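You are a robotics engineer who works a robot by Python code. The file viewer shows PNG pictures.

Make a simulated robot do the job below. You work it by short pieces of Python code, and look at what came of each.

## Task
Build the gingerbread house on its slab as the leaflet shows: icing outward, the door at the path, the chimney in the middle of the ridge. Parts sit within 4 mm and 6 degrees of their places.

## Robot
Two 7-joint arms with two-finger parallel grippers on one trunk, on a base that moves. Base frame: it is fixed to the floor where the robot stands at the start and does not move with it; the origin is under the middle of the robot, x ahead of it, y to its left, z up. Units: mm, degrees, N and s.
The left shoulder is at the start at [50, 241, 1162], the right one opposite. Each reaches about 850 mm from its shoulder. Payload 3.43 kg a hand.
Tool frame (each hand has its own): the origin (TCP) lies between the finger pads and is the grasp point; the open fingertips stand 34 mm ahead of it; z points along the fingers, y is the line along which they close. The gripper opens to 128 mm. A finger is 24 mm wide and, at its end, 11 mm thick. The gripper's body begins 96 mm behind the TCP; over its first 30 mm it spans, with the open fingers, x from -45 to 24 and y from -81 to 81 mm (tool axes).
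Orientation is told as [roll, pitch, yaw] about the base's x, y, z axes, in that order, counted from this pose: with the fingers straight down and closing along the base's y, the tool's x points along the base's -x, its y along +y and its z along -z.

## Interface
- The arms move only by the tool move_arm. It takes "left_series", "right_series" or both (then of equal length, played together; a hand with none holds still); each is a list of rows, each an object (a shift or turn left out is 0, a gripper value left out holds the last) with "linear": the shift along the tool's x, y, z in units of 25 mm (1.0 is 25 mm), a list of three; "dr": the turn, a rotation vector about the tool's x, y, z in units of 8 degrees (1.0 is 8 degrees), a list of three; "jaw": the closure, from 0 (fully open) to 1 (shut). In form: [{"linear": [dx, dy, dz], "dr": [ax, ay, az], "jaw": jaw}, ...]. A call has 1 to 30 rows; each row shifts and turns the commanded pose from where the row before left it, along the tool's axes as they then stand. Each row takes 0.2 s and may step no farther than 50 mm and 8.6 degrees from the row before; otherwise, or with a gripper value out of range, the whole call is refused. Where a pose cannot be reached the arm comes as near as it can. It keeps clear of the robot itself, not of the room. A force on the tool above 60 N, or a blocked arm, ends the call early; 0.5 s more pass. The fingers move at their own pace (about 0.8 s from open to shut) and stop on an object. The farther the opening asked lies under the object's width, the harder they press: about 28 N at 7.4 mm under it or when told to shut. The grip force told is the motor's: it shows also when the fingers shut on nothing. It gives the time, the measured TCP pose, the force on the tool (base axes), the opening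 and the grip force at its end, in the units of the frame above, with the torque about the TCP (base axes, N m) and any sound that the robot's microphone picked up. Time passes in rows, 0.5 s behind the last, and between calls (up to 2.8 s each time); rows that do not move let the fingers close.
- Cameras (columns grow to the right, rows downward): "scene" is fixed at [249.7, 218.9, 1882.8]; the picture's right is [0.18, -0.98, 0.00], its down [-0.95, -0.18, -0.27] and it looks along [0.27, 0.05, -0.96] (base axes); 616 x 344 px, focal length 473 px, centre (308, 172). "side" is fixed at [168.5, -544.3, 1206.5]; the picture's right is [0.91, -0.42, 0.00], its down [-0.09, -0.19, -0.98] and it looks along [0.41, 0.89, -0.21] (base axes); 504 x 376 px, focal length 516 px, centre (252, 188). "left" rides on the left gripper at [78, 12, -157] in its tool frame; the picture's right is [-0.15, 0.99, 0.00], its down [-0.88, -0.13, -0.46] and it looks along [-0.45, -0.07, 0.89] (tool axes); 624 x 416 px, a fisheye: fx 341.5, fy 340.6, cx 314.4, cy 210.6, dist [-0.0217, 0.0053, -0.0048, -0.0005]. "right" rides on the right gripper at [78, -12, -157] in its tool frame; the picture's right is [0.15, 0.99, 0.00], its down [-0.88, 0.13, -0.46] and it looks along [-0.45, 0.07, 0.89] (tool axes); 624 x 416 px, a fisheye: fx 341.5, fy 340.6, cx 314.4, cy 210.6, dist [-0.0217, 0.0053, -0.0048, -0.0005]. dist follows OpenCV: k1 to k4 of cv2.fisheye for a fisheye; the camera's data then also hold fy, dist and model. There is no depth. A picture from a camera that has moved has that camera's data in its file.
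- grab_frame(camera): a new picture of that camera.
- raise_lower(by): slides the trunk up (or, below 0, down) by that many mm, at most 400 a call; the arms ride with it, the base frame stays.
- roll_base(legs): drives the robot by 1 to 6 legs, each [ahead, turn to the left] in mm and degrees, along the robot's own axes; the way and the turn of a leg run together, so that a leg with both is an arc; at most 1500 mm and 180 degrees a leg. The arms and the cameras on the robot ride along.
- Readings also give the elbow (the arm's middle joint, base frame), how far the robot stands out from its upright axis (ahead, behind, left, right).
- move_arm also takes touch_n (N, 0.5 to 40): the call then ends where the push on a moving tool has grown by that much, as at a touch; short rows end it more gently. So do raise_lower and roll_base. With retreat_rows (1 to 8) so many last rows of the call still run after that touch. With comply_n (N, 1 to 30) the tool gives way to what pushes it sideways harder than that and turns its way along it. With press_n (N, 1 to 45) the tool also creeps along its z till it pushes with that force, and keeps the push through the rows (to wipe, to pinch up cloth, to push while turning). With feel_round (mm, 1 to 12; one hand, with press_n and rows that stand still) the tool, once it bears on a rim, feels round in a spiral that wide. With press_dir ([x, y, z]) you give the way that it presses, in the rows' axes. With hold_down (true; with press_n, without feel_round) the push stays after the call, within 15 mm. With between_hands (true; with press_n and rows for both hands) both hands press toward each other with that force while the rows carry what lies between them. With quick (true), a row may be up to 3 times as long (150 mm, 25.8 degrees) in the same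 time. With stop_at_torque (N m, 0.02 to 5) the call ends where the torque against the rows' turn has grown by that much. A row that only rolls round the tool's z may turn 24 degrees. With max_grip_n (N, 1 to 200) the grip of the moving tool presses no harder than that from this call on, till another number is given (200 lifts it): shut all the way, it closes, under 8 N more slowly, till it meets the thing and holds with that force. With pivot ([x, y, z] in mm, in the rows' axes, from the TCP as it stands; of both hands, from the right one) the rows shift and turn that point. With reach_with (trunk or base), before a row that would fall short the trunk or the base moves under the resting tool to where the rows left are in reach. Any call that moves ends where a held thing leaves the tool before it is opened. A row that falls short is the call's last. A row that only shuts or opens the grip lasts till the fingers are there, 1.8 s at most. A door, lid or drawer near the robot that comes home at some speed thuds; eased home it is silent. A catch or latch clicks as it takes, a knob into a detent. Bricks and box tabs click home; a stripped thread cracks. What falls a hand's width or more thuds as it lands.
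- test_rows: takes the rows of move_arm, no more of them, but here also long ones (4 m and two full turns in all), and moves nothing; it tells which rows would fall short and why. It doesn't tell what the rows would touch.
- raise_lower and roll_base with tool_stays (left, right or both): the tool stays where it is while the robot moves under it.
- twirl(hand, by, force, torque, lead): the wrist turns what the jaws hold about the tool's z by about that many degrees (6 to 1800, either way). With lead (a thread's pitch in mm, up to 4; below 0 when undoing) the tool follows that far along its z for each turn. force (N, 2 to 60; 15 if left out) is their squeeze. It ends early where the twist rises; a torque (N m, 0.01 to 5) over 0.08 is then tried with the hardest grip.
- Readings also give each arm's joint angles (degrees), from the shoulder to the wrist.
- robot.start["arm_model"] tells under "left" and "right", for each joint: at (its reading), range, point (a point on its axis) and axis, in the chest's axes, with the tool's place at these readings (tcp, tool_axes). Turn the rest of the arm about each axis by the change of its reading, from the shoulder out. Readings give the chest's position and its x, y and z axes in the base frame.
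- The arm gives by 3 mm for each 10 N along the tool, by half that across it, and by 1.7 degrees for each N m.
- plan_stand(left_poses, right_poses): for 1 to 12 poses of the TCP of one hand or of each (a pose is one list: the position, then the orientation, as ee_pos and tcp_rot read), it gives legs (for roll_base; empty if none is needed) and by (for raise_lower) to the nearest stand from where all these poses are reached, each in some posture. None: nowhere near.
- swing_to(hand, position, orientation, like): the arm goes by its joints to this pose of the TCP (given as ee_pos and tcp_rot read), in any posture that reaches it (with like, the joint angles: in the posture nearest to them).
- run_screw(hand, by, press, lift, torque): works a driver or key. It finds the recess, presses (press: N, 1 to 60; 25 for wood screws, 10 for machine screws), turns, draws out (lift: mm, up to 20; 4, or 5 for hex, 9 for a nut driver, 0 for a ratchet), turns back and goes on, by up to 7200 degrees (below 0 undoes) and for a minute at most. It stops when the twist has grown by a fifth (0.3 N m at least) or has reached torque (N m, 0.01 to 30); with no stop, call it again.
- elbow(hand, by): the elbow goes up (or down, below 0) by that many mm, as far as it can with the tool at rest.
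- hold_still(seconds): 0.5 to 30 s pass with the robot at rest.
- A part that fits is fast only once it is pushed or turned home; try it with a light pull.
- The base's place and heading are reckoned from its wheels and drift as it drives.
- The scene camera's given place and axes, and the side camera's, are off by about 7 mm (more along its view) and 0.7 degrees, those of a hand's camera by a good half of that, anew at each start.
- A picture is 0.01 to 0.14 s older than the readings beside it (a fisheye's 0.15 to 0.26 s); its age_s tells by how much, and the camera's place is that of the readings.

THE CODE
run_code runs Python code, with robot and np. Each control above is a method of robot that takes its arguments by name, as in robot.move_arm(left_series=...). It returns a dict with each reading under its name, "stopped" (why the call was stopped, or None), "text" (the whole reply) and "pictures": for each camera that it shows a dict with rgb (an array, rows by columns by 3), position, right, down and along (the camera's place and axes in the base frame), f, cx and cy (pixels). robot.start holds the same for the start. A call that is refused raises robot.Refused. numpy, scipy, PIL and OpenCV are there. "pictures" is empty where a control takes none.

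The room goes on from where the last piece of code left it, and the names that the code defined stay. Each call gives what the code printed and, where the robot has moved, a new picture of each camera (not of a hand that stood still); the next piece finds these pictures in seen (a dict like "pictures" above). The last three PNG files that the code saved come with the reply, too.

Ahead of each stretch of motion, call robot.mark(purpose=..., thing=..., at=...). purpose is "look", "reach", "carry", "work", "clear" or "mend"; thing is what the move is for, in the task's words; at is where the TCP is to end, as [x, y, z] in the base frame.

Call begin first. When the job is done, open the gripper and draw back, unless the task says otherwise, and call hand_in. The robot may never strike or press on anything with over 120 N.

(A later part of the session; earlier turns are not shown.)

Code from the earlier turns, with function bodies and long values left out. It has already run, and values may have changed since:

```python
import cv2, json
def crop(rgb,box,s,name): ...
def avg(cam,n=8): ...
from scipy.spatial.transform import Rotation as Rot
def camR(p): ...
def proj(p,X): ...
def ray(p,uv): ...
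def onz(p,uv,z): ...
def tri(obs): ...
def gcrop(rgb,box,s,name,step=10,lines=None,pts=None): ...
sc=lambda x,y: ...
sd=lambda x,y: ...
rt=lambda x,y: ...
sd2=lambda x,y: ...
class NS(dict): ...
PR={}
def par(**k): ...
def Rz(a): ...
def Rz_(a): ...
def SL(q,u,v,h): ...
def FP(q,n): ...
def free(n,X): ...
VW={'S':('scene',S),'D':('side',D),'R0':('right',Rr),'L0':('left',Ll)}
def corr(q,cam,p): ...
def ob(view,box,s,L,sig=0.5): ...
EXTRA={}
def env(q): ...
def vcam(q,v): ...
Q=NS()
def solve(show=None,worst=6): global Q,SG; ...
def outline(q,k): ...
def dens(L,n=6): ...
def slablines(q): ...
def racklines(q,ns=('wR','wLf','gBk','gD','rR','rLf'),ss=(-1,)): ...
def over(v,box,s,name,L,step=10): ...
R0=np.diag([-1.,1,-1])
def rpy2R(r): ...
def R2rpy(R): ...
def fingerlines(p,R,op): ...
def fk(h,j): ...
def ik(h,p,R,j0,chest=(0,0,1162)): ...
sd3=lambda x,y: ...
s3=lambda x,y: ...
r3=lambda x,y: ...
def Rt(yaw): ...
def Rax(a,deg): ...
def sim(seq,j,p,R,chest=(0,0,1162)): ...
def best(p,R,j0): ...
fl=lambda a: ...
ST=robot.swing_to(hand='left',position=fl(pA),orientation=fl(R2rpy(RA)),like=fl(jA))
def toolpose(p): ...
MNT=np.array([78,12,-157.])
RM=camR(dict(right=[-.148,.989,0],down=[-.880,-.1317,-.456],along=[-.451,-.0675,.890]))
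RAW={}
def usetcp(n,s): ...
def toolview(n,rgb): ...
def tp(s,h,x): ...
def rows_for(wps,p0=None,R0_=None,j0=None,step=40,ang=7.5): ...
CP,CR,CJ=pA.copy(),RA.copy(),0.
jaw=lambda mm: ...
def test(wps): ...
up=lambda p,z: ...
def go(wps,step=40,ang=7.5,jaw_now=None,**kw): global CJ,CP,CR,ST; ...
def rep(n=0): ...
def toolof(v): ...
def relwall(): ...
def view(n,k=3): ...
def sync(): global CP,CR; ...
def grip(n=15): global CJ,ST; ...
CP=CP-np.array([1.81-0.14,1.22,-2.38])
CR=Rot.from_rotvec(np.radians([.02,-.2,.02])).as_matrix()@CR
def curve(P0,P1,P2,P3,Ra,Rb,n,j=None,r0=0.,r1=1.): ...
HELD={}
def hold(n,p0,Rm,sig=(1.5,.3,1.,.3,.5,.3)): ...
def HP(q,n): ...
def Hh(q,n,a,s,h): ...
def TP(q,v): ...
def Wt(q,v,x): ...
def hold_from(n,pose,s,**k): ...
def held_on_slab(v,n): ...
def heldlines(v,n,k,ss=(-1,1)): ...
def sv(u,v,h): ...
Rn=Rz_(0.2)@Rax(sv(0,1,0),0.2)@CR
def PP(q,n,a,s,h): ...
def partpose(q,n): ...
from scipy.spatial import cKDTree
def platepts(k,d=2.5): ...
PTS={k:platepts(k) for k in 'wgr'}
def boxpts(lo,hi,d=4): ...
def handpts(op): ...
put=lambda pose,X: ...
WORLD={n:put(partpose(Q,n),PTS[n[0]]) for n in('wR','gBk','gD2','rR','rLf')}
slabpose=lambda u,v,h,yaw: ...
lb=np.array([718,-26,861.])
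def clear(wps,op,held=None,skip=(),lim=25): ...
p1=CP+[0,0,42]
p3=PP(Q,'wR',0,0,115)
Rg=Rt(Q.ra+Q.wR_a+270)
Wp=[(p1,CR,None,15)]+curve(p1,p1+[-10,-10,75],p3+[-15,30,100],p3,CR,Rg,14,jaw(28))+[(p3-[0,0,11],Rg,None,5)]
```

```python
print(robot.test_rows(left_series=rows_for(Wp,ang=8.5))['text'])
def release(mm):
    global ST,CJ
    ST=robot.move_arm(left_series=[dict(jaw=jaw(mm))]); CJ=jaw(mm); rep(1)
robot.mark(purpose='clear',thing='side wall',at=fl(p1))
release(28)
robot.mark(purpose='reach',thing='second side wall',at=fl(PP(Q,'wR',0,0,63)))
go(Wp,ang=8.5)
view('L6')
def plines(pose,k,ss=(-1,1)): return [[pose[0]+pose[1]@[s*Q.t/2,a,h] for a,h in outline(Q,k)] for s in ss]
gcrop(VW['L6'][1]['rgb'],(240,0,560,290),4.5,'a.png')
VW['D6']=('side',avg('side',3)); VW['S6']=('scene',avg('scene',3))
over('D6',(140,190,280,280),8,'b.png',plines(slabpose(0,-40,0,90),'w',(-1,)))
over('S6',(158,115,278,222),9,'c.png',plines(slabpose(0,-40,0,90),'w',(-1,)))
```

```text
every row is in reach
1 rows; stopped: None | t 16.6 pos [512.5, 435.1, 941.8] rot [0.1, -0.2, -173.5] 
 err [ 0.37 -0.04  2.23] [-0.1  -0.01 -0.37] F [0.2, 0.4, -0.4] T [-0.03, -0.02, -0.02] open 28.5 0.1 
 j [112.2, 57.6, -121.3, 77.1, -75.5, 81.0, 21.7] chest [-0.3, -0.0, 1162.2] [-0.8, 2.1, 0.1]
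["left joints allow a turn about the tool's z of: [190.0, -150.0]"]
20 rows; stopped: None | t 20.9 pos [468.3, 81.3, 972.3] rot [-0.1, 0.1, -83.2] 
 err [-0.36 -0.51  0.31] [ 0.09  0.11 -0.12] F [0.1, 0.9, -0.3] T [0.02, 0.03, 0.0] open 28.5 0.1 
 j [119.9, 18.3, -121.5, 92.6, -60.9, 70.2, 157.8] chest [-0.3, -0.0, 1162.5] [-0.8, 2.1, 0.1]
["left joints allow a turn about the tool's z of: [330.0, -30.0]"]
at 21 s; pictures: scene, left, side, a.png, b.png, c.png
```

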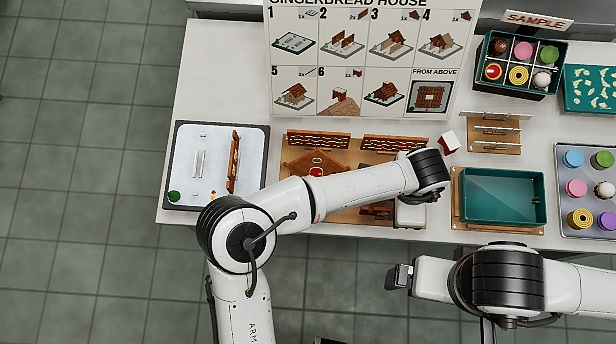

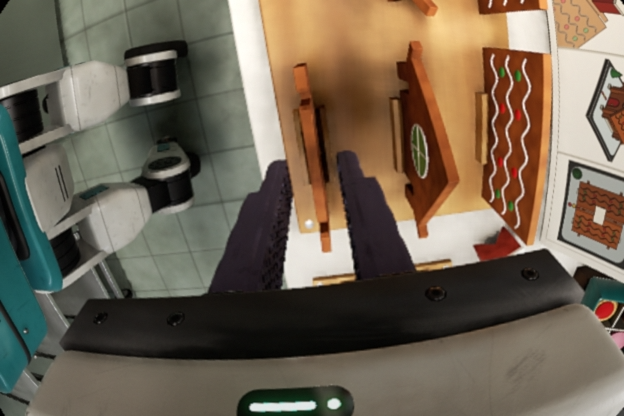

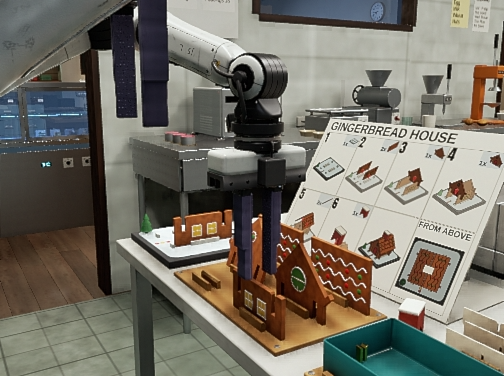

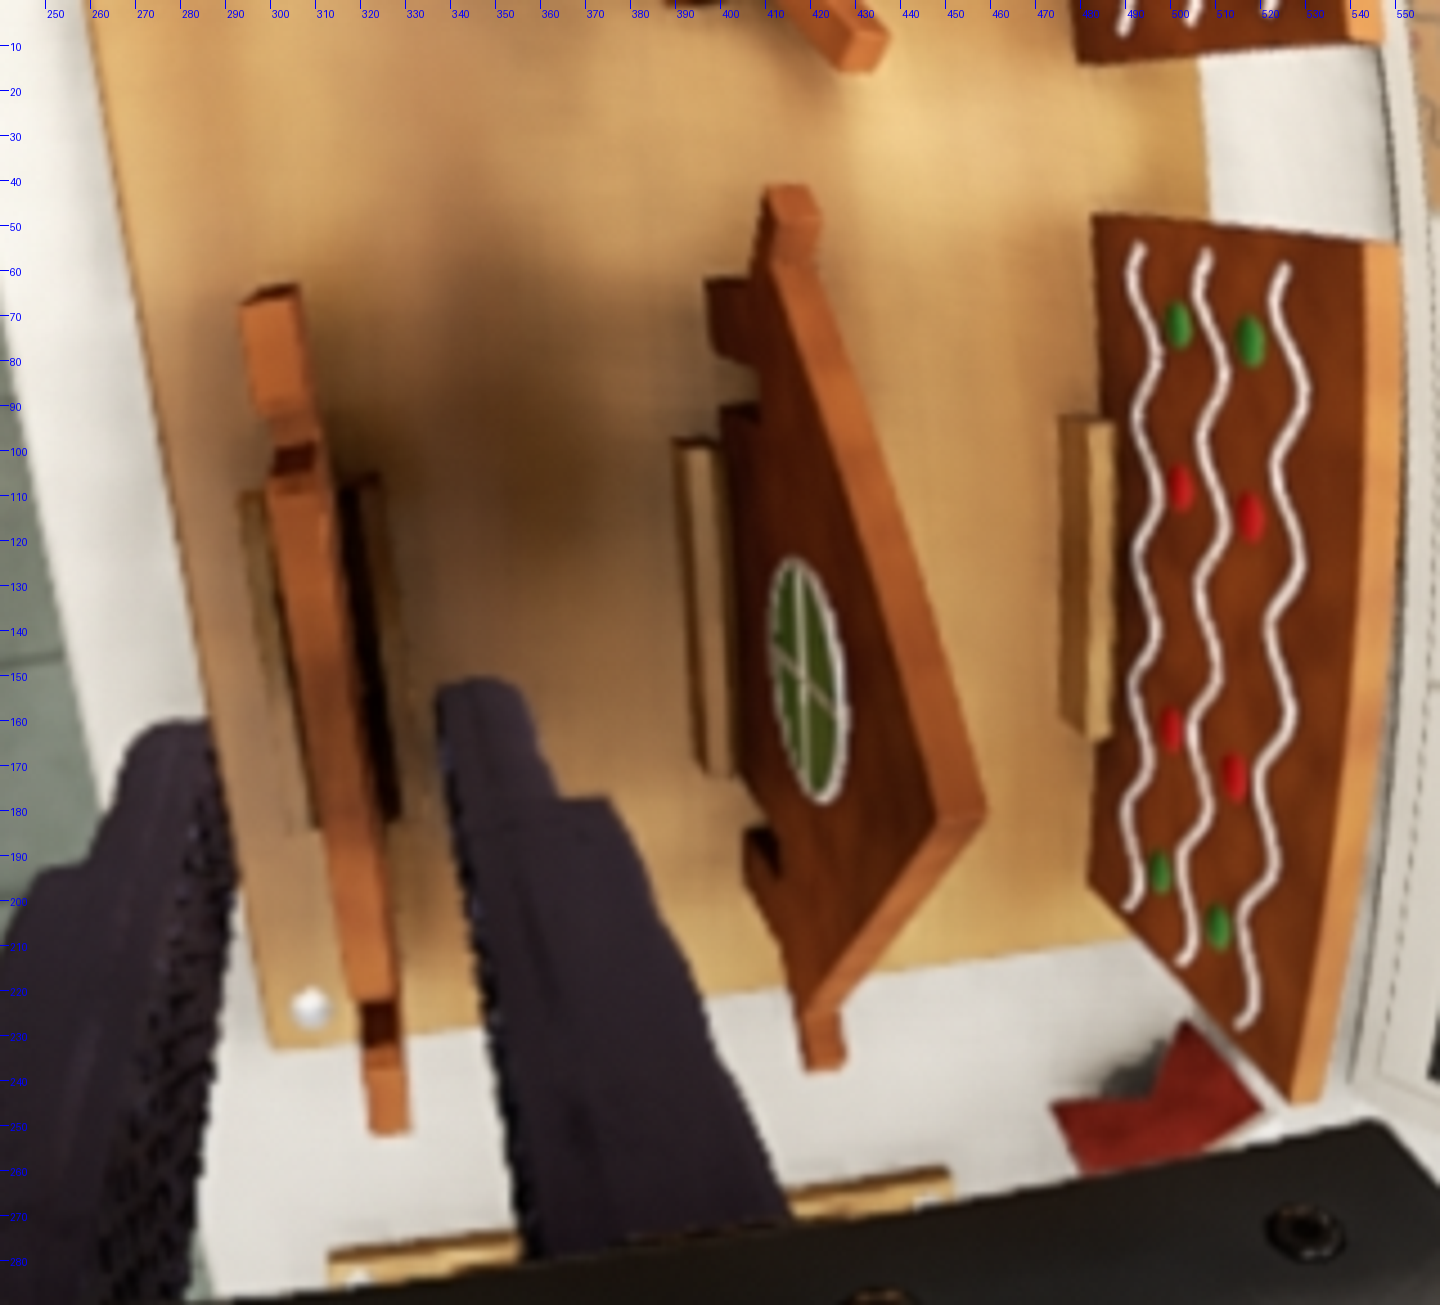

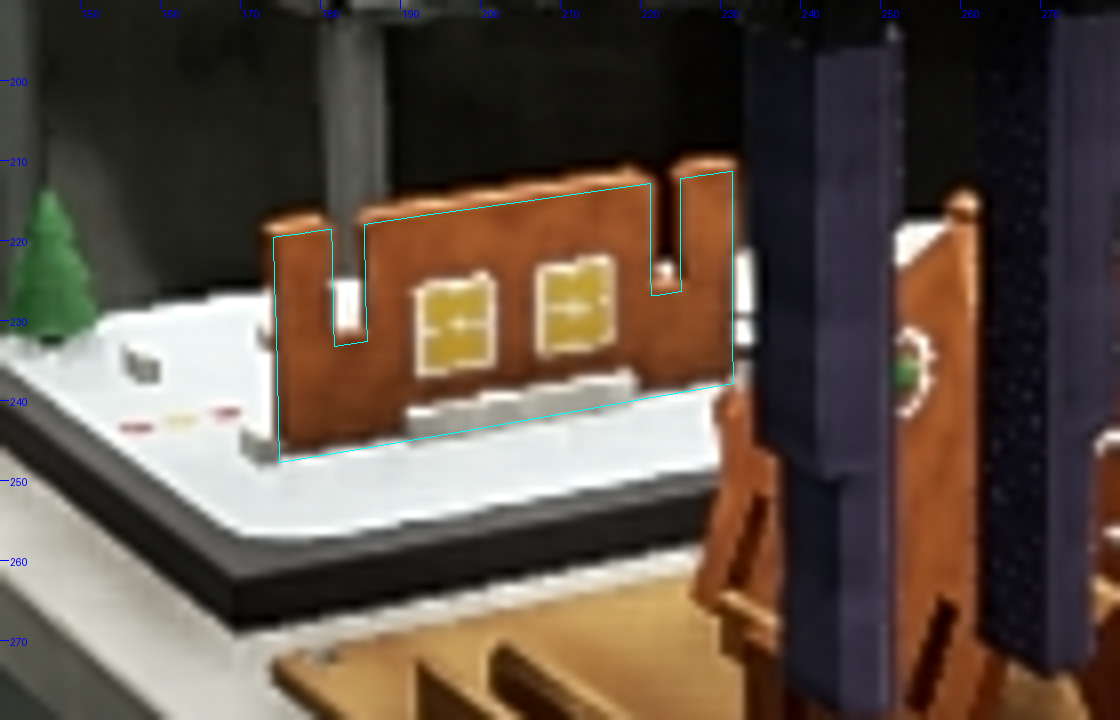

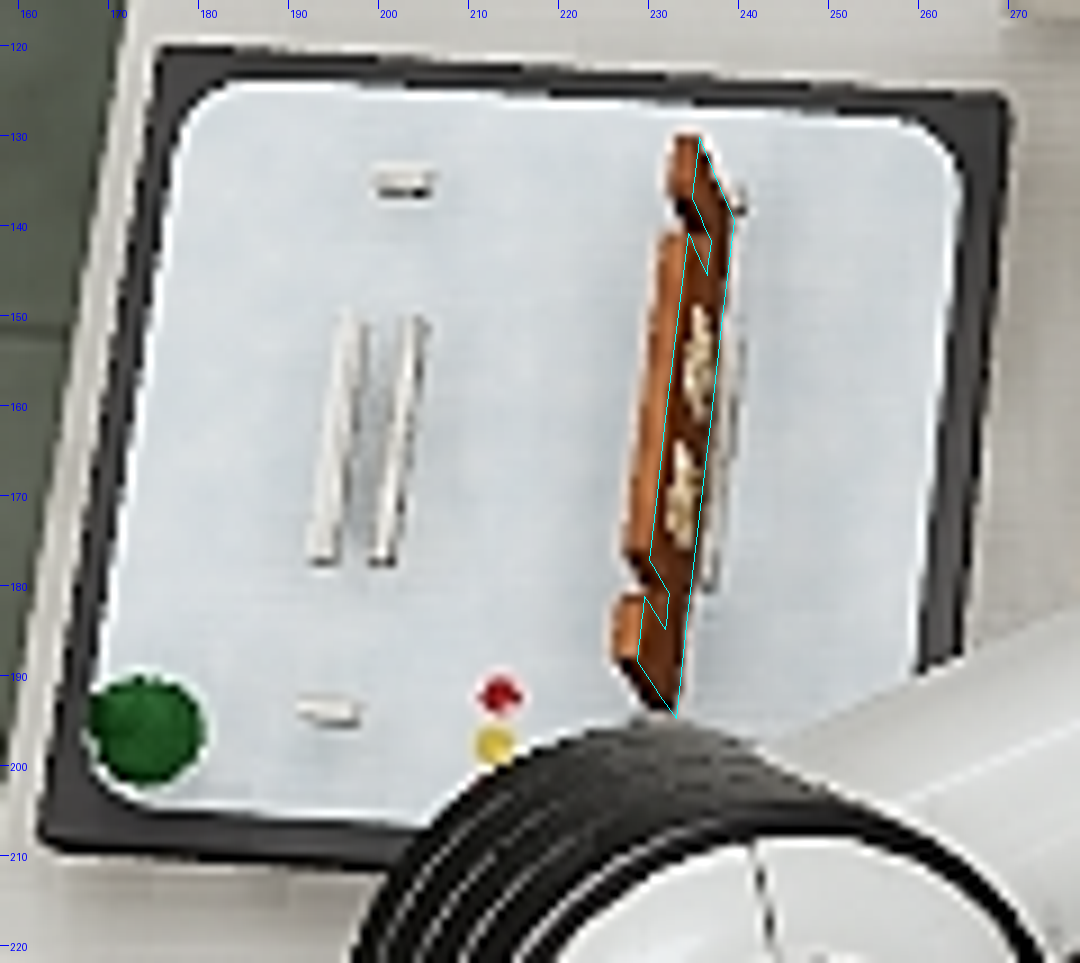

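```python
ob('L6',(240,0),4.5,[("P('wR',wL,-1,wH)",240,306),("P('wR',wL,1,wH)",297,297),("P('wR',-wL,-1,wH)",370,1138),("P('wR',-wL,1,wH)",412,1133),("P('gBk',0,-1,gH)",936,822),("P('gBk',0,1,gH)",988,815),("P('gBk',gB,-1,0)",704,278),("P('gBk',gna,-1,gnh)",771,261),("P('gBk',-gna,-1,gnh)",803,1012),("P('gBk',-gna,1,gnh)",841,1007),("P('gBk',gea,-1,geh)",765,185),("P('gBk',gea,1,geh)",808,183),
("P('rR',rL,-1,0)",1091,212),("P('rR',rL,-1,rW)",1365,242),("P('rR',rL,1,rW)",1400,246),("P('rR',-rL,-1,0)",1087,884),("P('rR',-rL,-1,rW)",1291,1105),("P('rR',-rL,1,rW)",1319,1101),("P('rLf',-rL,-1,0)",1078,66),("P('rLf',-rL,-1,rW)",1348,41),("F('sNR')",311,1009),("P('gD2',-gea,-1,geh)",838,73),("P('gD2',-gea,1,geh)",880,70)])
solve(['ra','z','t','w','left','L','g','r','sx','sy','sa'],4)
def rel(v,n,h,aa=(-65,0,65)):
    p,R=TP(Q,v); print('part in tool',[ (R.T@(PP(Q,n,a,0,h)-p)).round(2) for a in aa])
rel('L6','wR',Q.wH)
p,R=TP(Q,'L6'); d=R.T@(PP(Q,'wR',0,0,Q.wH)-p)
if np.hypot(*d[:2])<2:
    go([(PP(Q,'wR',0,0,70),Rt(Q.ra+Q.wR_a+270),None,12),(PP(Q,'wR',0,0,63.5),Rt(Q.ra+Q.wR_a+270),None,4)])
    grip(15); view('L7'); hold_from('w2',partpose(Q,'wR'),ST)
    over('L7',(160,0,440,290),4.5,'a.png',heldlines('L7','w2','w'),50)
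```

```text
rms {'S': 0.25, 'D': 0.32, 'R0': 0.37, 'L0': 0.3, 'L1': 0.31, 'T': 0.53, 'L2': 0.23, 'L4': 0.4, 'L6': 0.39}
   D W('L4',[0,fty,fz]) [ 0.43 -1.53]
   L6 P('wR',wL,1,wH) [-1.53  0.01]
   L4 P('wR',wL,-1,0) [-1.19 -0.91]
   D [302.56, -39.4, 1160.5] [ 1.21 -0.33]
ra=6.78±0.16; zr=867.53±0.75; t=6.51±0.09; wL=64.79±0.18; wH=58.47±0.34; ws=44.84±0.23; wsw=4.44±0.49; wsh=27.92±0.39; gH=104.76±0.41; gB=57.68±0.21; gs=40.66±0.55; gsw=4.23±0.52; gsh=29.66±0.46; gna=61.84±0.21; gnh=42.59±0.37; gea=73.60±0.21; geh=43.97±0.35; guh=27.31±0.59; rL=67.67±0.17; rW=84.35±0.36; wR_x=468.96±0.48; wR_y=81.03±0.58; wR_l=-0.16±0.24; wR_a=-0.04±0.16; wLf_x=449.50±0.47; wLf_y=243.61±0.44; wLf_l=0.06±0.31; wLf_a=-0.12±0.16; gBk_x=543.24±0.54; gBk_y=89.93±0.58; gBk_l=-0.16±0.19; gBk_a=0.14±0.16; gD_x=523.88±0.51; gD_y=252.56±0.46; gD_l=-0.05±0.21; gD_a=-0.11±0.20; rR_x=617.54±0.66; rR_y=98.83±0.61; rR_l=0.15±0.22; rR_a=0.04±0.17; rLf_x=598.08±0.54; rLf_y=261.16±0.50; rLf_l=-0.05±0.18; rLf_a=0.08±0.17; sx=507.34±0.56; sy=474.77±0.64; sa=6.69±0.12; zs=875.92±0.88; ry=39.83±0.21; rg=7.49±0.21; rl=32.04±0.23; rh=7.45±0.75; zt=860.60±0.98; left_t0=-0.76±0.32; left_r0=-0.25±0.08; left_t1=4.66±0.41; left_r1=0.18±0.08; left_t2=2.67±0.59; left_r2=-0.29±0.09; right_t0=3.17±1.36; right_r0=0.14±0.15; right_t1=-1.21±1.39; right_r1=-0.33±0.14; right_t2=5.06±1.37; right_r2=0.13±0.10; tc_0=359.45±1.24; tc_1=583.58±3.70; tc_2=856.65±2.20; L1_e0=0.14±0.49; L1_e1=-0.05±0.50; L1_e2=-1.03±0.55; L1_e3=-0.00±0.08; L1_e4=0.02±0.08; L1_e5=-0.09±0.07; L0_e0=0.14±0.63; L0_e1=-0.47±0.66; L0_e2=-0.06±0.63; L0_e3=-0.07±0.08; L0_e4=-0.02±0.08; L0_e5=-0.04±0.08; L2_e0=0.08±0.43; L2_e1=-0.62±0.50; L2_e2=0.46±0.46; L2_e3=-0.05±0.08; L2_e4=0.00±0.08; L2_e5=0.13±0.08; L3_e0=0.00±0.70; L3_e1=-0.00±0.70; L3_e2=0.00±0.70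; L3_e3=0.00±0.10; L3_e4=0.00±0.10; L3_e5=0.00±0.10; L4_e0=0.17±0.54; L4_e1=-0.06±0.56; L4_e2=0.61±0.50; L4_e3=0.05±0.09; L4_e4=-0.01±0.09; L4_e5=0.02±0.07; w1_h0=0.82±0.28; w1_h1=-0.12±0.22; w1_h2=-0.03±0.72; w1_h3=0.15±0.24; w1_h4=0.05±0.25; w1_h5=0.16±0.23; wch=6.79±0.13; L5_e0=0.00±0.70; L5_e1=-0.00±0.70; L5_e2=-0.00±0.70; L5_e3=-0.00±0.10; L5_e4=-0.00±0.10; L5_e5=-0.00±0.10; gD2_x=522.13±0.51; gD2_y=252.64±0.49; gD2_l=19.61±0.28; gD2_a=0.05±0.24; L6_e0=0.18±0.49; L6_e1=1.08±0.60; L6_e2=0.83±0.48; L6_e3=0.04±0.08; L6_e4=-0.06±0.09; L6_e5=0.03±0.07
part in tool [array([-66.6 ,  -0.14,  46.92]), array([-1.6 , -0.04, 47.07]), array([63.4 ,  0.07, 47.23])]
5 rows; stopped: None | t 22.2 pos [467.3, 81.6, 932.4] rot [0.0, 0.2, -83.4] 
 err [-1.48  0.59  1.37] [ 0.2   0.02 -0.13] F [0.8, 0.8, -0.6] T [0.01, 0.03, 0.03] open 28.5 0.1 
 j [116.0, 17.4, -123.8, 93.3, -64.3, 65.6, 159.3] chest [-0.2, -0.0, 1162.5] [-0.8, 2.1, 0.1]
["left joints allow a turn about the tool's z of: [330.0, -30.0]"]
1 rows; stopped: None | t 24.3 pos [467.3, 81.6, 932.4] rot [0.0, 0.1, -83.4] 
 err [-1.48  0.59  1.37] [ 0.1   0.01 -0.13] F [0.2, -0.2, 0.1] T [-0.02, -0.01, 0.03] open 5.0 13.1 
 j [116.0, 17.5, -123.8, 93.4, -64.4, 65.6, 159.4] chest [-0.3, -0.0, 1162.5] [-0.8, 2.1, 0.1]
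["left joints allow a turn about the tool's z of: [330.0, -30.0]"]
held [-0.87  0.   64.87] [ 0.  1.  0.  1. -0. -0. -0.  0. -1.]
Traceback (most recent call last):
  File "code25", line 12, in <module>
    over('L7',(160,0,440,290),4.5,'a.png',heldlines('L7','w2','w'),50)
                                          ~~~~~~~~~^^^^^^^^^^^^^^^
  File "code21", line 33, in heldlines
    def heldlines(v,n,k,ss=(-1,1)): return [[Wt(Q,v,Hh(Q,n,a,s,h)) for a,h in outline(Q,k)] for s in ss]
                                                    ~~^^^^^^^^^^^
  File "code21", line 10, in Hh
    p,R=HP(q,n); return p+R@np.array([s*q.t/2,a,h])
        ~~^^^^^
  File "code21", line 7, in HP
    p0,Rm=HELD[n]; dR=Rot.from_rotvec(np.radians([q[f'{n}_h{i}'] for i in(3,4,5)])).as_matrix(); c=np.array([0,0,20.])
                                                  ~^^^^^^^^^^^^^
KeyError: 'w2_h3'
at 24 s; pictures: scene, left, side
```

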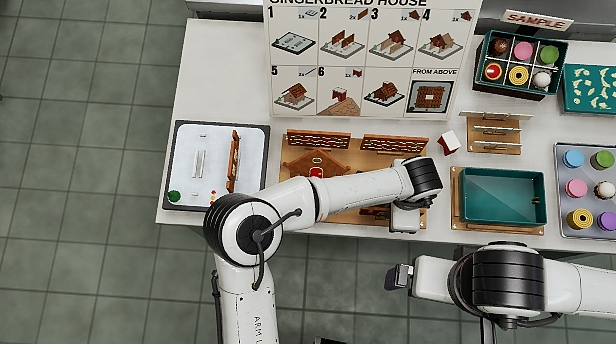

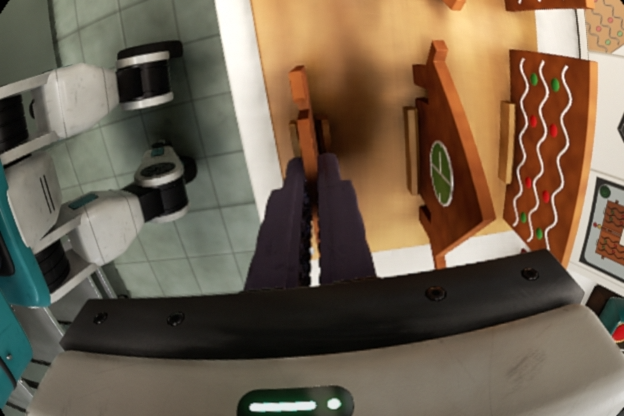

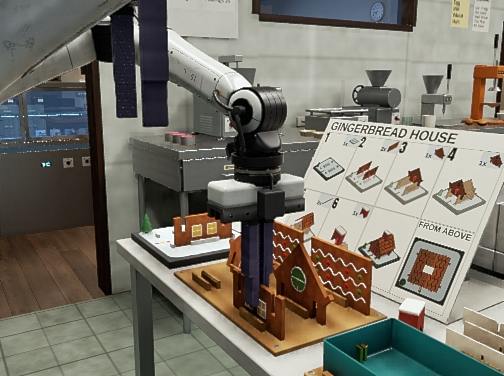

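```python
def fill():
    for n in PR:
        if n not in Q: Q[n]=PR[n][0]
fill()
FLR=1.5
p1=CP+[0,0,26]; p3=SL(Q,1.2,Q.ry,65+FLR+32); Rp=Rt(Q.sa+180)
Wp=[(p1,CR,None,13)]+curve(p1,p1+[-10,20,110],p3+[0,0,130],p3,CR,Rp,16,r0=0.05,r1=0.85)+[(p3-[0,0,14],Rp,None,4)]
clear(Wp,5,('w2','w'),skip=('wR',),lim=60)
print(robot.test_rows(left_series=rows_for(Wp,ang=8.5))['text'])
```

```text
rows 22 clearances {'gBk': (51.2, np.float64(0.2)), 'railwR': (1.3, np.float64(0.2)), 'railgBk': (54.8, np.float64(0.2)), 'righthand': (52.4, np.float64(4.5)), 'gD2': (45.8, np.float64(6.9)), 'wall1': (39.1, np.float64(13.4)), 'tree': (31.2, np.float64(18.0)), 'slab': (19.2, np.float64(18.0))}
every row is in reach
at 24 s; pictures: scene, side
```

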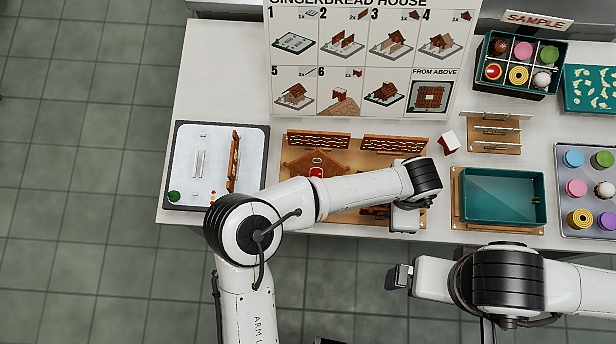

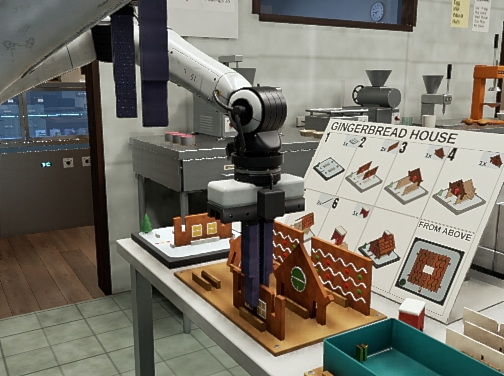

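```python
robot.mark(purpose='carry',thing='second side wall',at=fl(SL(Q,1,Q.ry,65+FLR)))
go(Wp,ang=8.5); del WORLD['wR']
view('L8'); fill(); print(held_on_slab('L8','w2'))
over('L8',(160,0,560,300),3.6,'a.png',slablines(Q)+heldlines('L8','w2','w')+plines(slabpose(0,-40,FLR,90),'w'),50)
gcrop(VW['L8'][1]['rgb'],(270,30,500,280),5.5,'b.png')
gcrop(avg('side',3)['rgb'],(140,180,260,270),9,'c.png')
```

```text
22 rows; stopped: None | t 29.1 pos [504.7, 514.9, 960.3] rot [0.1, -0.2, -173.4] 
 err [ 0.8   0.43 -0.12] [-0.12  0.19 -0.09] F [0.1, 1.2, -0.6] T [-0.02, -0.02, 0.01] open 5.0 13.4 
 j [113.5, 61.2, -121.3, 66.6, -75.6, 85.1, 8.3] chest [-0.3, 0.1, 1162.4] [-0.8, 2.1, 0.1]
["left joints allow a turn about the tool's z of: [180.0, -160.0]"]
(array([ 0.95, 40.05, 19.51]), array([ -0.3 ,  -0.1 , -90.09]))
at 29 s; pictures: scene, left, side, a.png, b.png, c.png
```

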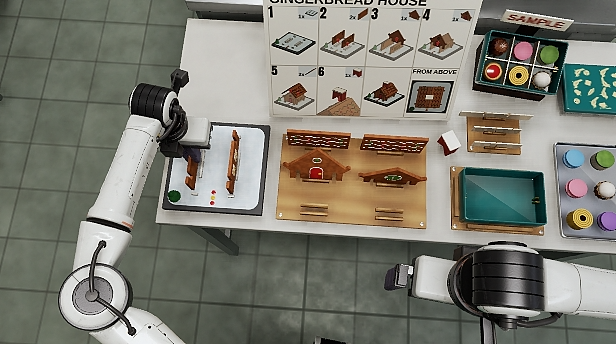

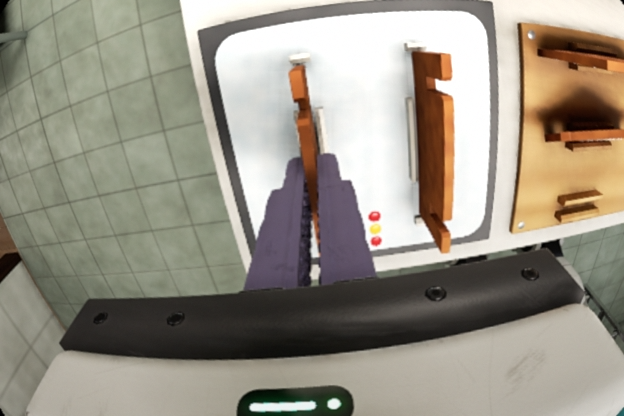

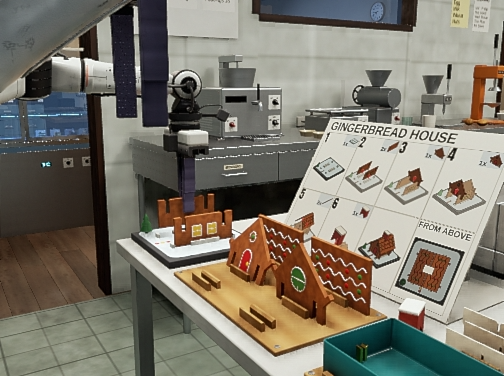

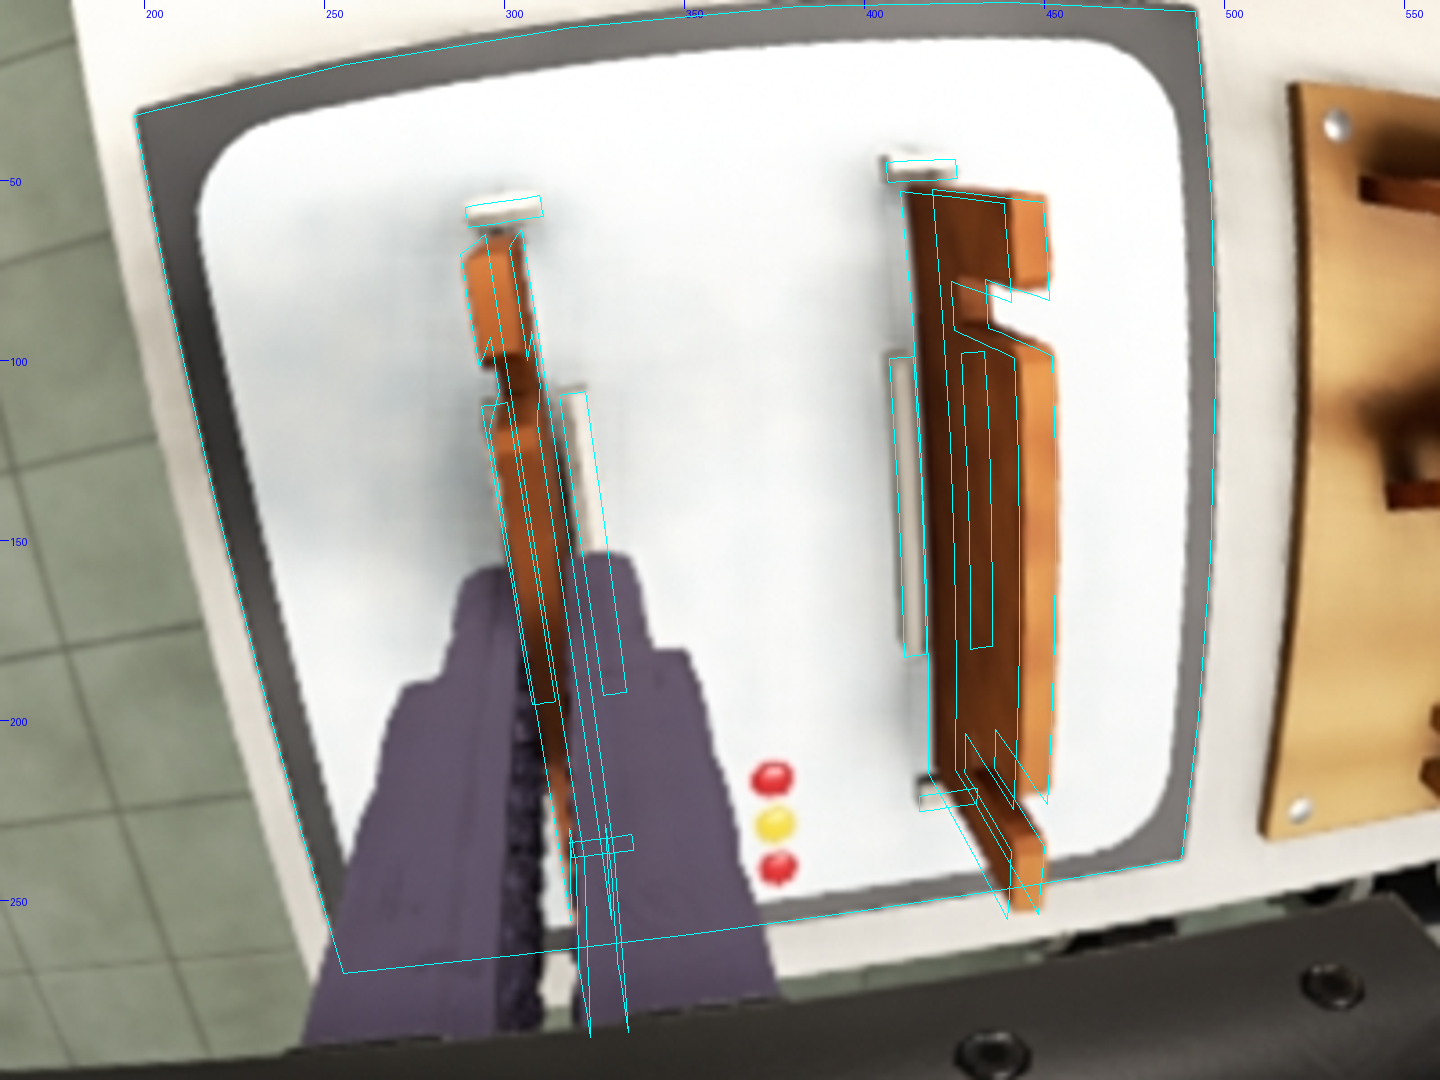

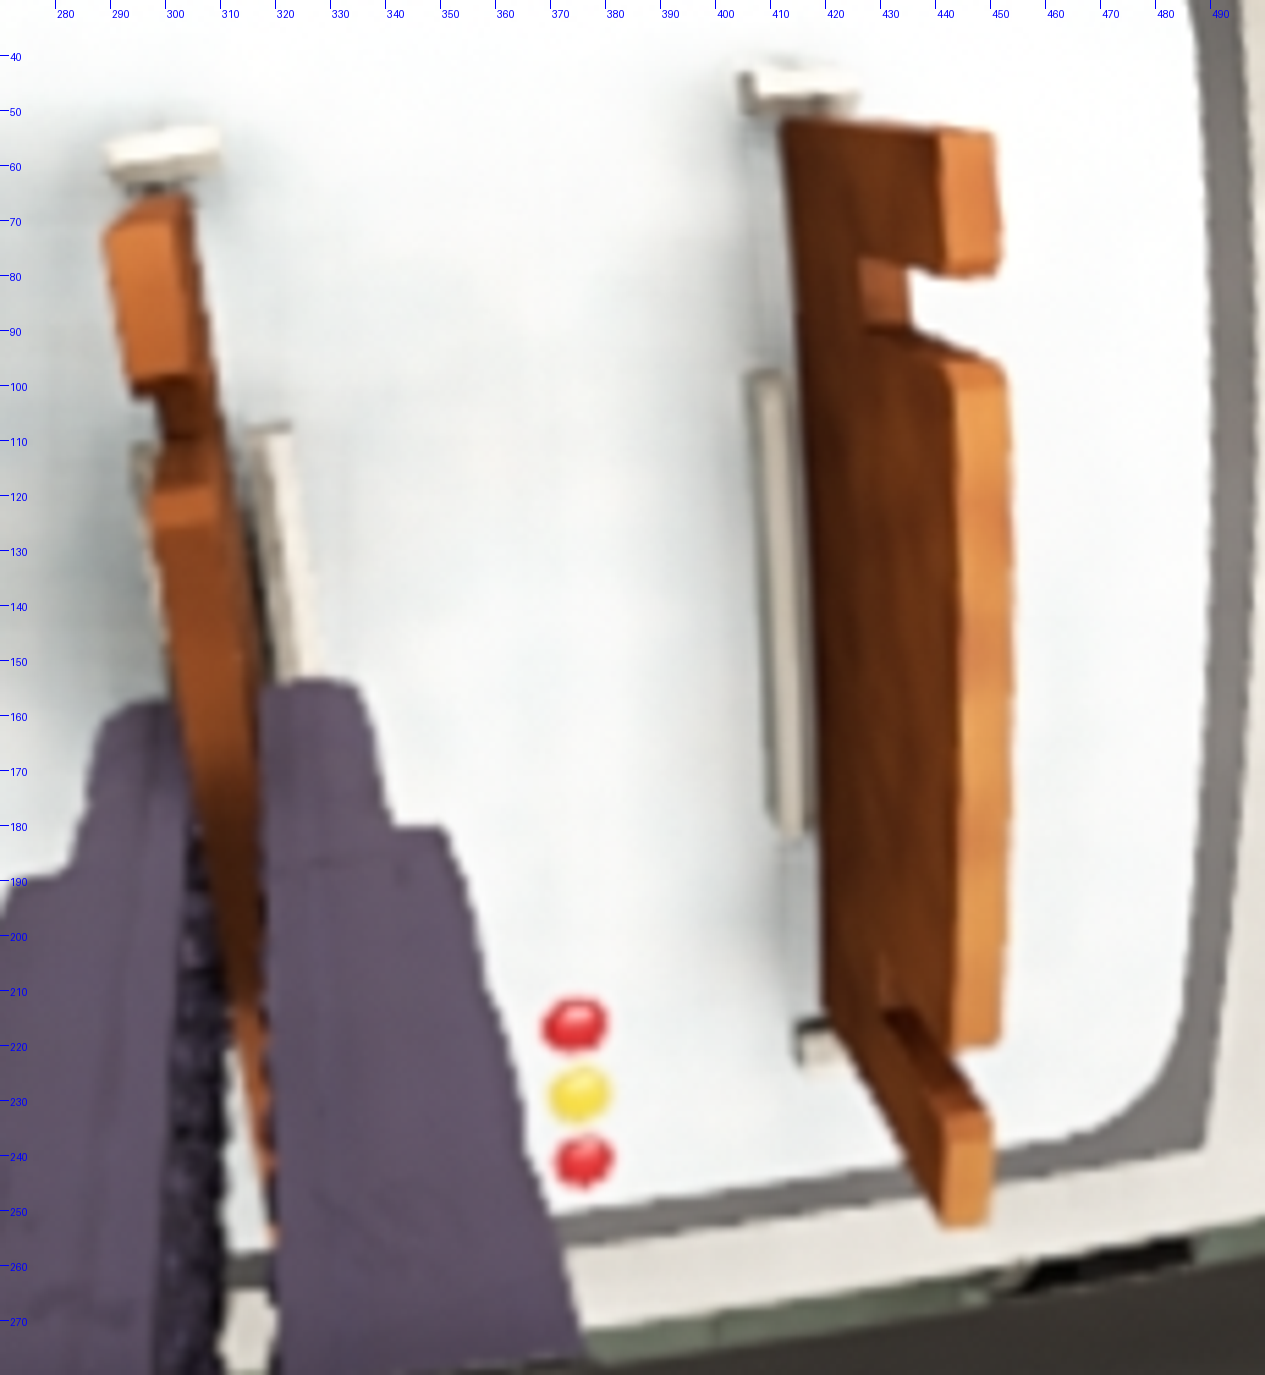

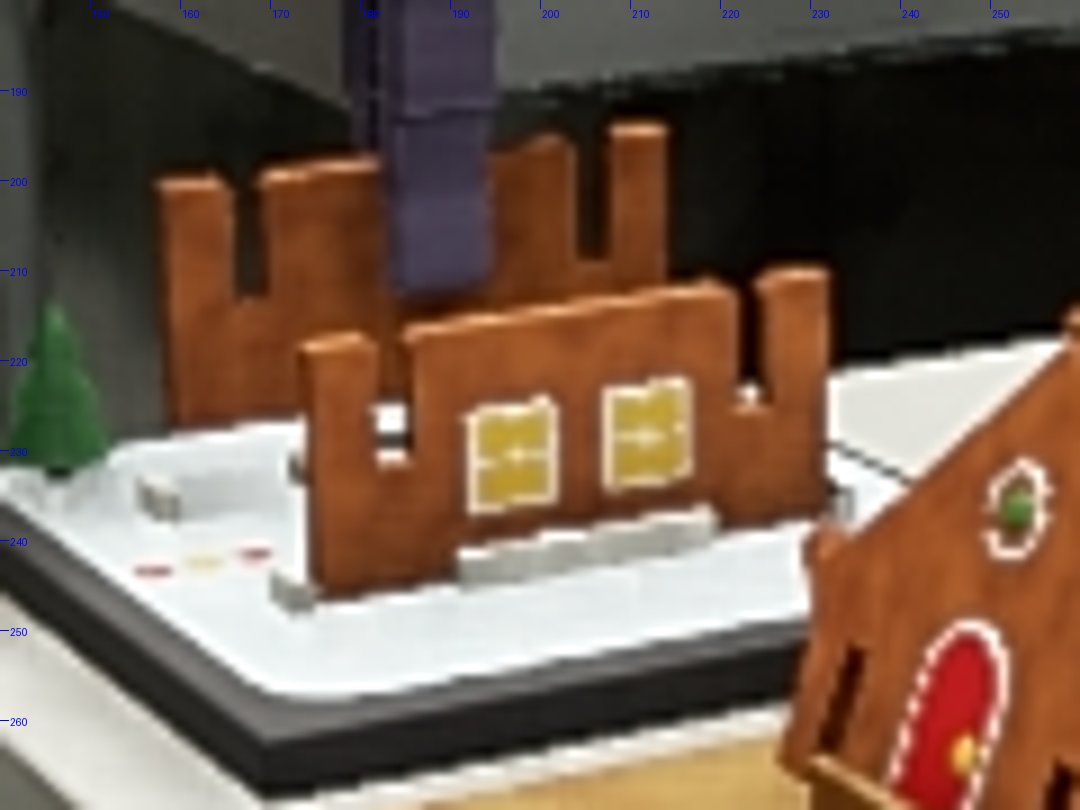

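```python
par(flr=(1,1.5))
def placed(n,u,v,yaw,sl=.3): par(**{n+'_u':(u,3),n+'_v':(v,3),n+'_a':(yaw,2),n+'_l':(0,sl),n+'_z':(0,.1),n+'_p':(0,.05)})
def KP(q,n): return SL(q,q[n+'_u'],q[n+'_v'],q.flr+q[n+'_z']),Rz_(q.sa+q[n+'_a'])@Rot.from_euler('xy',[q[n+'_p'],q[n+'_l']],degrees=True).as_matrix()
def Kk(q,n,a,s,h):
    p,R=KP(q,n); return p+R@np.array([s*q.t/2,a,h])
EXTRA['K']=Kk; placed('k1',0,-40,90)
ob('L8',(270,30),5.5,[("K('k1',-wL,1,wH)",938,129),("K('k1',-wL,-1,wH)",994,132),("K('k1',-wL,1,0)",778,118),("K('k1',wL,1,wH)",940,1229),("K('k1',wL,-1,wH)",989,1226),("K('k1',-ws-wsw,1,wsh)",860,257),("K('k1',-ws+wsw,1,wsh)",863,323),
("B(d2,0,.5)",575,1024),("B(d1,0,.5)",580,1094),("B(d0,0,.5)",584,1161)])
ob('L8',(270,30),5.5,[("B(st,ry,sth)",163,152),("B(st,-ry,sth)",808,88),("B(rl,ry-rg,rh)",270,432),("B(rl,-ry+rg,rh)",768,386),("B(-rl,-ry+rg,rh)",792,843)],.7)
ob('L8',(160,0),3.6,[("B(sh,sv,-ice)",135,110),("B(sh,-sv,-ice)",1197,6),("B(-sh,-sv,-ice)",1183,858),("B(-sh,sv,-ice)",344,971),("F('sFL')",1336,126),("F('sNL')",1299,809)])
ob('T',(270,30),5.5,[("H('w2',wL,-1,wH)",102,234),("H('w2',wL,1,0)",192,195),("H('w2',ws-wch,-1,wH)",151,531),("H('w2',ws-wch,1,wH)",218,524),("H('w2',ws+wch,-1,wH)",126,382),("H('w2',ws+wch,1,wH)",195,372)])
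ob('D',(140,180),9,[("W('L8',H('w2',-wL,1,wH))",165,187),("W('L8',H('w2',wL,1,wH))",668,129),("W('L8',H('w2',-wL,1,0))",175,434),("K('k1',wL,-1,wH)",310,350),("K('k1',-wL,-1,wH)",831,277),("K('k1',wL,-1,0)",316,604)])
solve(['z','t','w2','ws','left','L8','k1','sx','sy','sa','flr','ry','st'],4)
print(held_on_slab('L8','w2'))
```

```text
rms {'S': 0.25, 'D': 0.32, 'R0': 0.37, 'L0': 0.29, 'L1': 0.31, 'T': 0.46, 'L2': 0.25, 'L4': 0.41, 'L6': 0.41, 'L8': 0.48}
   L8 B(rl,-ry+rg,rh) [ 0.93 -1.62]
   L8 B(-rl,-ry+rg,rh) [ 0.53 -1.71]
   D W('L4',[0,fty,fz]) [ 0.45 -1.65]
   L6 P('wR',wL,1,wH) [-1.68 -0.  ]
zr=867.19±0.67; t=6.42±0.08; ws=44.86±0.18; wsw=4.03±0.21; wsh=28.11±0.36; sx=507.54±0.46; sy=474.90±0.49; sa=6.66±0.10; zs=875.57±0.73; ry=39.81±0.17; st=69.08±0.26; sth=7.62±0.74; zt=860.33±0.90; left_t0=-0.60±0.29; left_r0=-0.26±0.08; left_t1=4.54±0.39; left_r1=0.13±0.07; left_t2=2.80±0.55; left_r2=-0.29±0.08; tc_0=359.57±1.19; tc_1=583.89±3.67; tc_2=856.25±2.16; w2_h0=-1.05±0.27; w2_h1=-0.04±0.21; w2_h2=-0.94±0.74; w2_h3=0.08±0.23; w2_h4=-0.14±0.26; w2_h5=0.09±0.22; L8_e0=-0.34±0.52; L8_e1=-0.06±0.53; L8_e2=-0.09±0.47; L8_e3=0.06±0.09; L8_e4=0.02±0.08; L8_e5=-0.01±0.07; flr=1.50±0.57; k1_u=0.72±0.26; k1_v=-40.89±0.33; k1_a=89.91±0.16; k1_l=0.08±0.25; k1_z=0.00±0.10; k1_p=0.01±0.05
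(array([-0.84, 40.29, 20.76]), array([ -0.45,   0.04, -90.16]))
at 29 s; pictures: none, as the robot has not moved
```

```python
Rn=Rz_(0.1)@Rax(sv(0,1,0),-0.25)@CR
go([(CP+sv(0.8,-0.6,-7),Rn,None,3),(CP+sv(0.8,-0.6,-16.5),Rn,None,2.5),(CP+sv(0.8,-0.6,-19.5),Rn,None,1)],touch_n=6)
view('L9'); Q.update({f'L9_e{i}':Q[f'L8_e{i}'] for i in range(6)})
print(held_on_slab('L9','w2'))
over('L9',(200,20,520,290),4.2,'a.png',slablines(Q)+plines(KP(Q,'k1'),'w'),50)
```

```text
10 rows; stopped: stopped in row 10 (left hand): the force on the tool changed by as much as was asked; the commanded pose now lies on the row's line, as far along as the tool got | t 31.7 pos [504.4, 513.6, 945.1] rot [0.0, 0.6, -173.3] 
 err [-0.36 -0.37  4.18] [ 0.04 -0.35 -0.09] F [-1.7, -1.1, 1.1] T [0.08, 0.02, -0.01] open 5.0 13.8 
 j [111.8, 61.9, -121.2, 67.9, -76.2, 82.5, 9.0] chest [-0.6, -0.1, 1162.4] [-0.8, 2.1, 0.1]
["left joints allow a turn about the tool's z of: [180.0, -160.0]", "stopped in row 10 (left hand): the force on the tool changed by as much as was asked; the commanded pose now lies on the row's line, as far along as the tool got"]
(array([-0.4 , 39.14,  5.53]), array([  0.35,   0.14, -90.06]))
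at 32 s; pictures: scene, left, side, a.png
```

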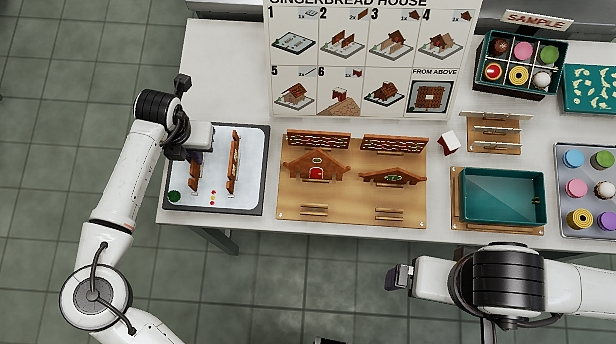

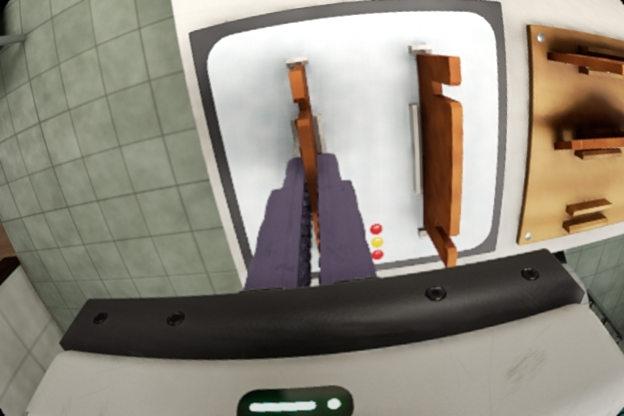

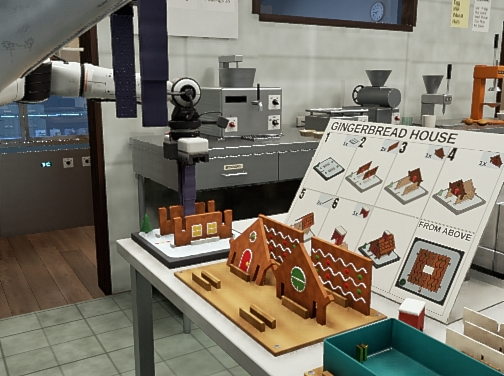

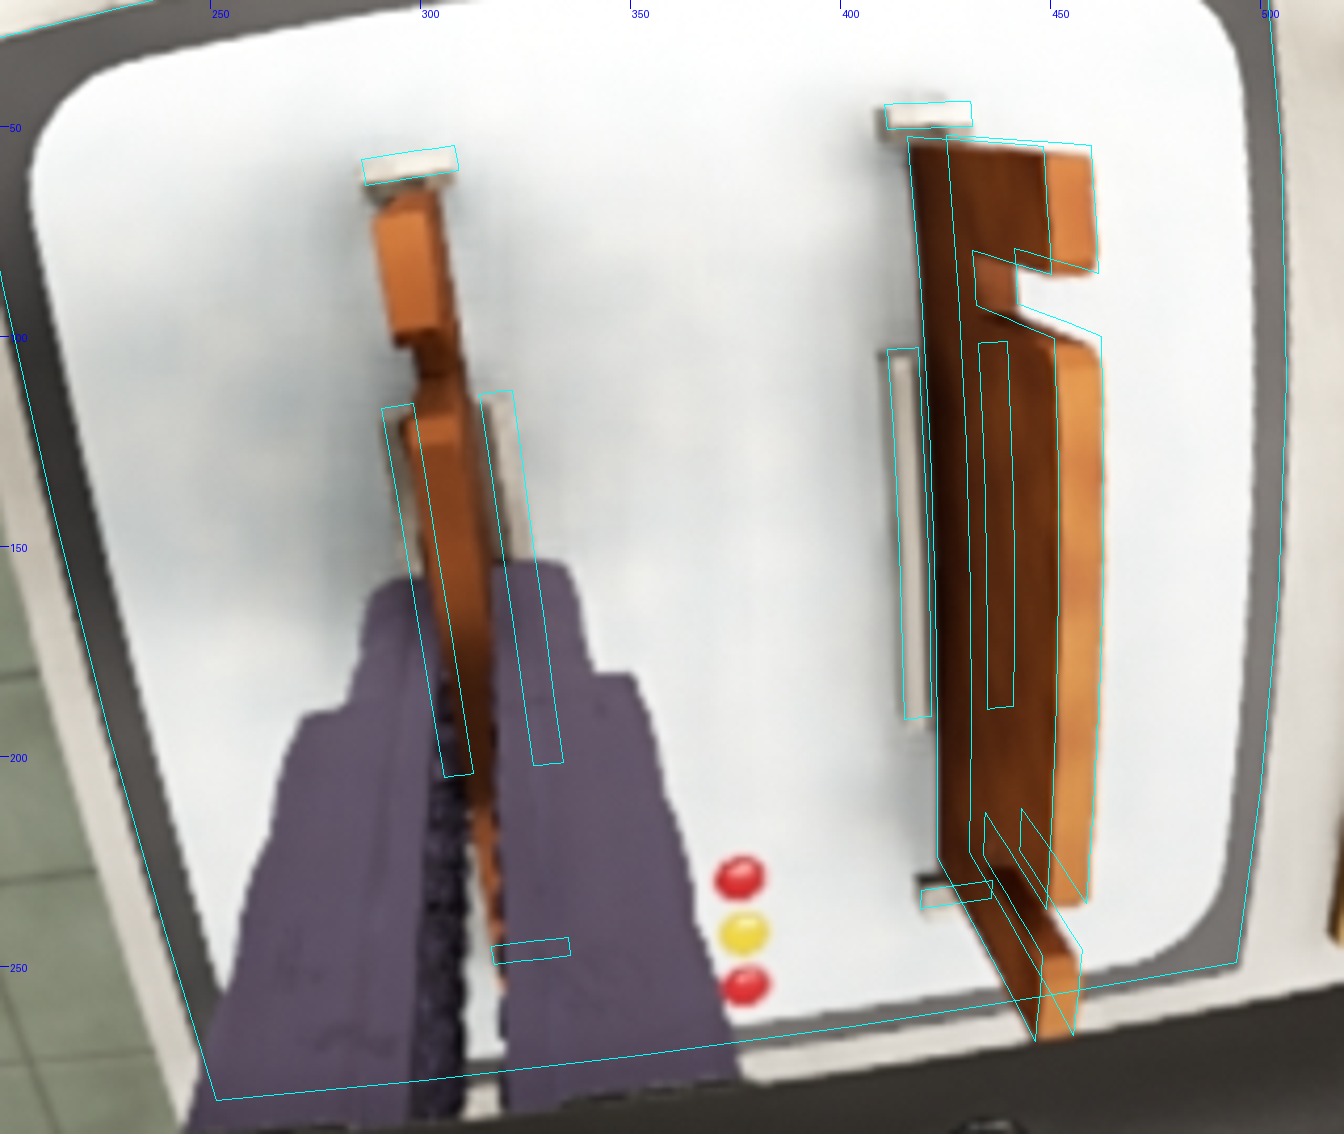

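```python
VW['D9']=('side',avg('side',4))
over('D9',(140,185,245,260),12,'b.png',heldlines('L9','w2','w',(1,))+plines(KP(Q,'k1'),'w',(-1,)))
gcrop(VW['D9'][1]['rgb'],(140,185,245,260),12,'c.png')
gcrop(VW['L9'][1]['rgb'],(270,30,500,280),5.5,'a.png')
p=RAW['L9'][0]; R=camR(p)@RM.T; print(p['position']-R@MNT,R2rpy(R))
for v in RAW:
    s=RAW[v][1]; f=fk('left',s['left_joint angles']); p=RAW[v][0]; R=camR(p)@RM.T
    print(v,'fk-read',f[0]+s['chest position']-s['left_ee_pos'],'cam-read',p['position']-R@MNT-s['left_ee_pos'],'BA',TP(Q,v)[0]-s['left_ee_pos'])
```

```text
[505.12 513.03 944.32] [  -0.04    0.59 -173.3 ]
L0 fk-read [ 0.21 -0.18  1.18] cam-read [ 1.95 -0.62 -1.52] BA [ 0.17 -0.52 -0.01]
L1 fk-read [ 0.43  0.7  -0.04] cam-read [ 2.65  2.4  -1.74] BA [ 0.2  -0.11 -0.88]
L2 fk-read [-0.68 -0.75  1.43] cam-read [ 0.08 -0.2   0.1 ] BA [-0.03 -0.75  0.39]
L3 fk-read [-0.93  0.34  1.02] cam-read [0.12 1.38 0.02] BA [0. 0. 0.]
L4 fk-read [0.36 0.23 1.24] cam-read [1.26 0.64 0.23] BA [0.39 0.15 0.67]
L5 fk-read [-0.64 -0.35 -0.06] cam-read [1.2  0.19 0.07] BA [0. 0. 0.]
L6 fk-read [-0.28  0.06  1.46] cam-read [ 1.79 -0.27  0.4 ] BA [0.44 1.17 0.85]
L7 fk-read [ 0.25 -0.4  -0.63] cam-read [ 1.1  -0.28 -2.15] BA [0. 0. 0.]
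L8 fk-read [-0.72 -0.07  0.92] cam-read [-1.51  0.73 -1.03] BA [-0.4   0.11 -0.05]
L9 fk-read [-0.08 -0.18  0.18] cam-read [ 0.72 -0.57 -0.78] BA [-0.4   0.12 -0.05]
at 32 s; pictures: b.png, c.png, a.png
```

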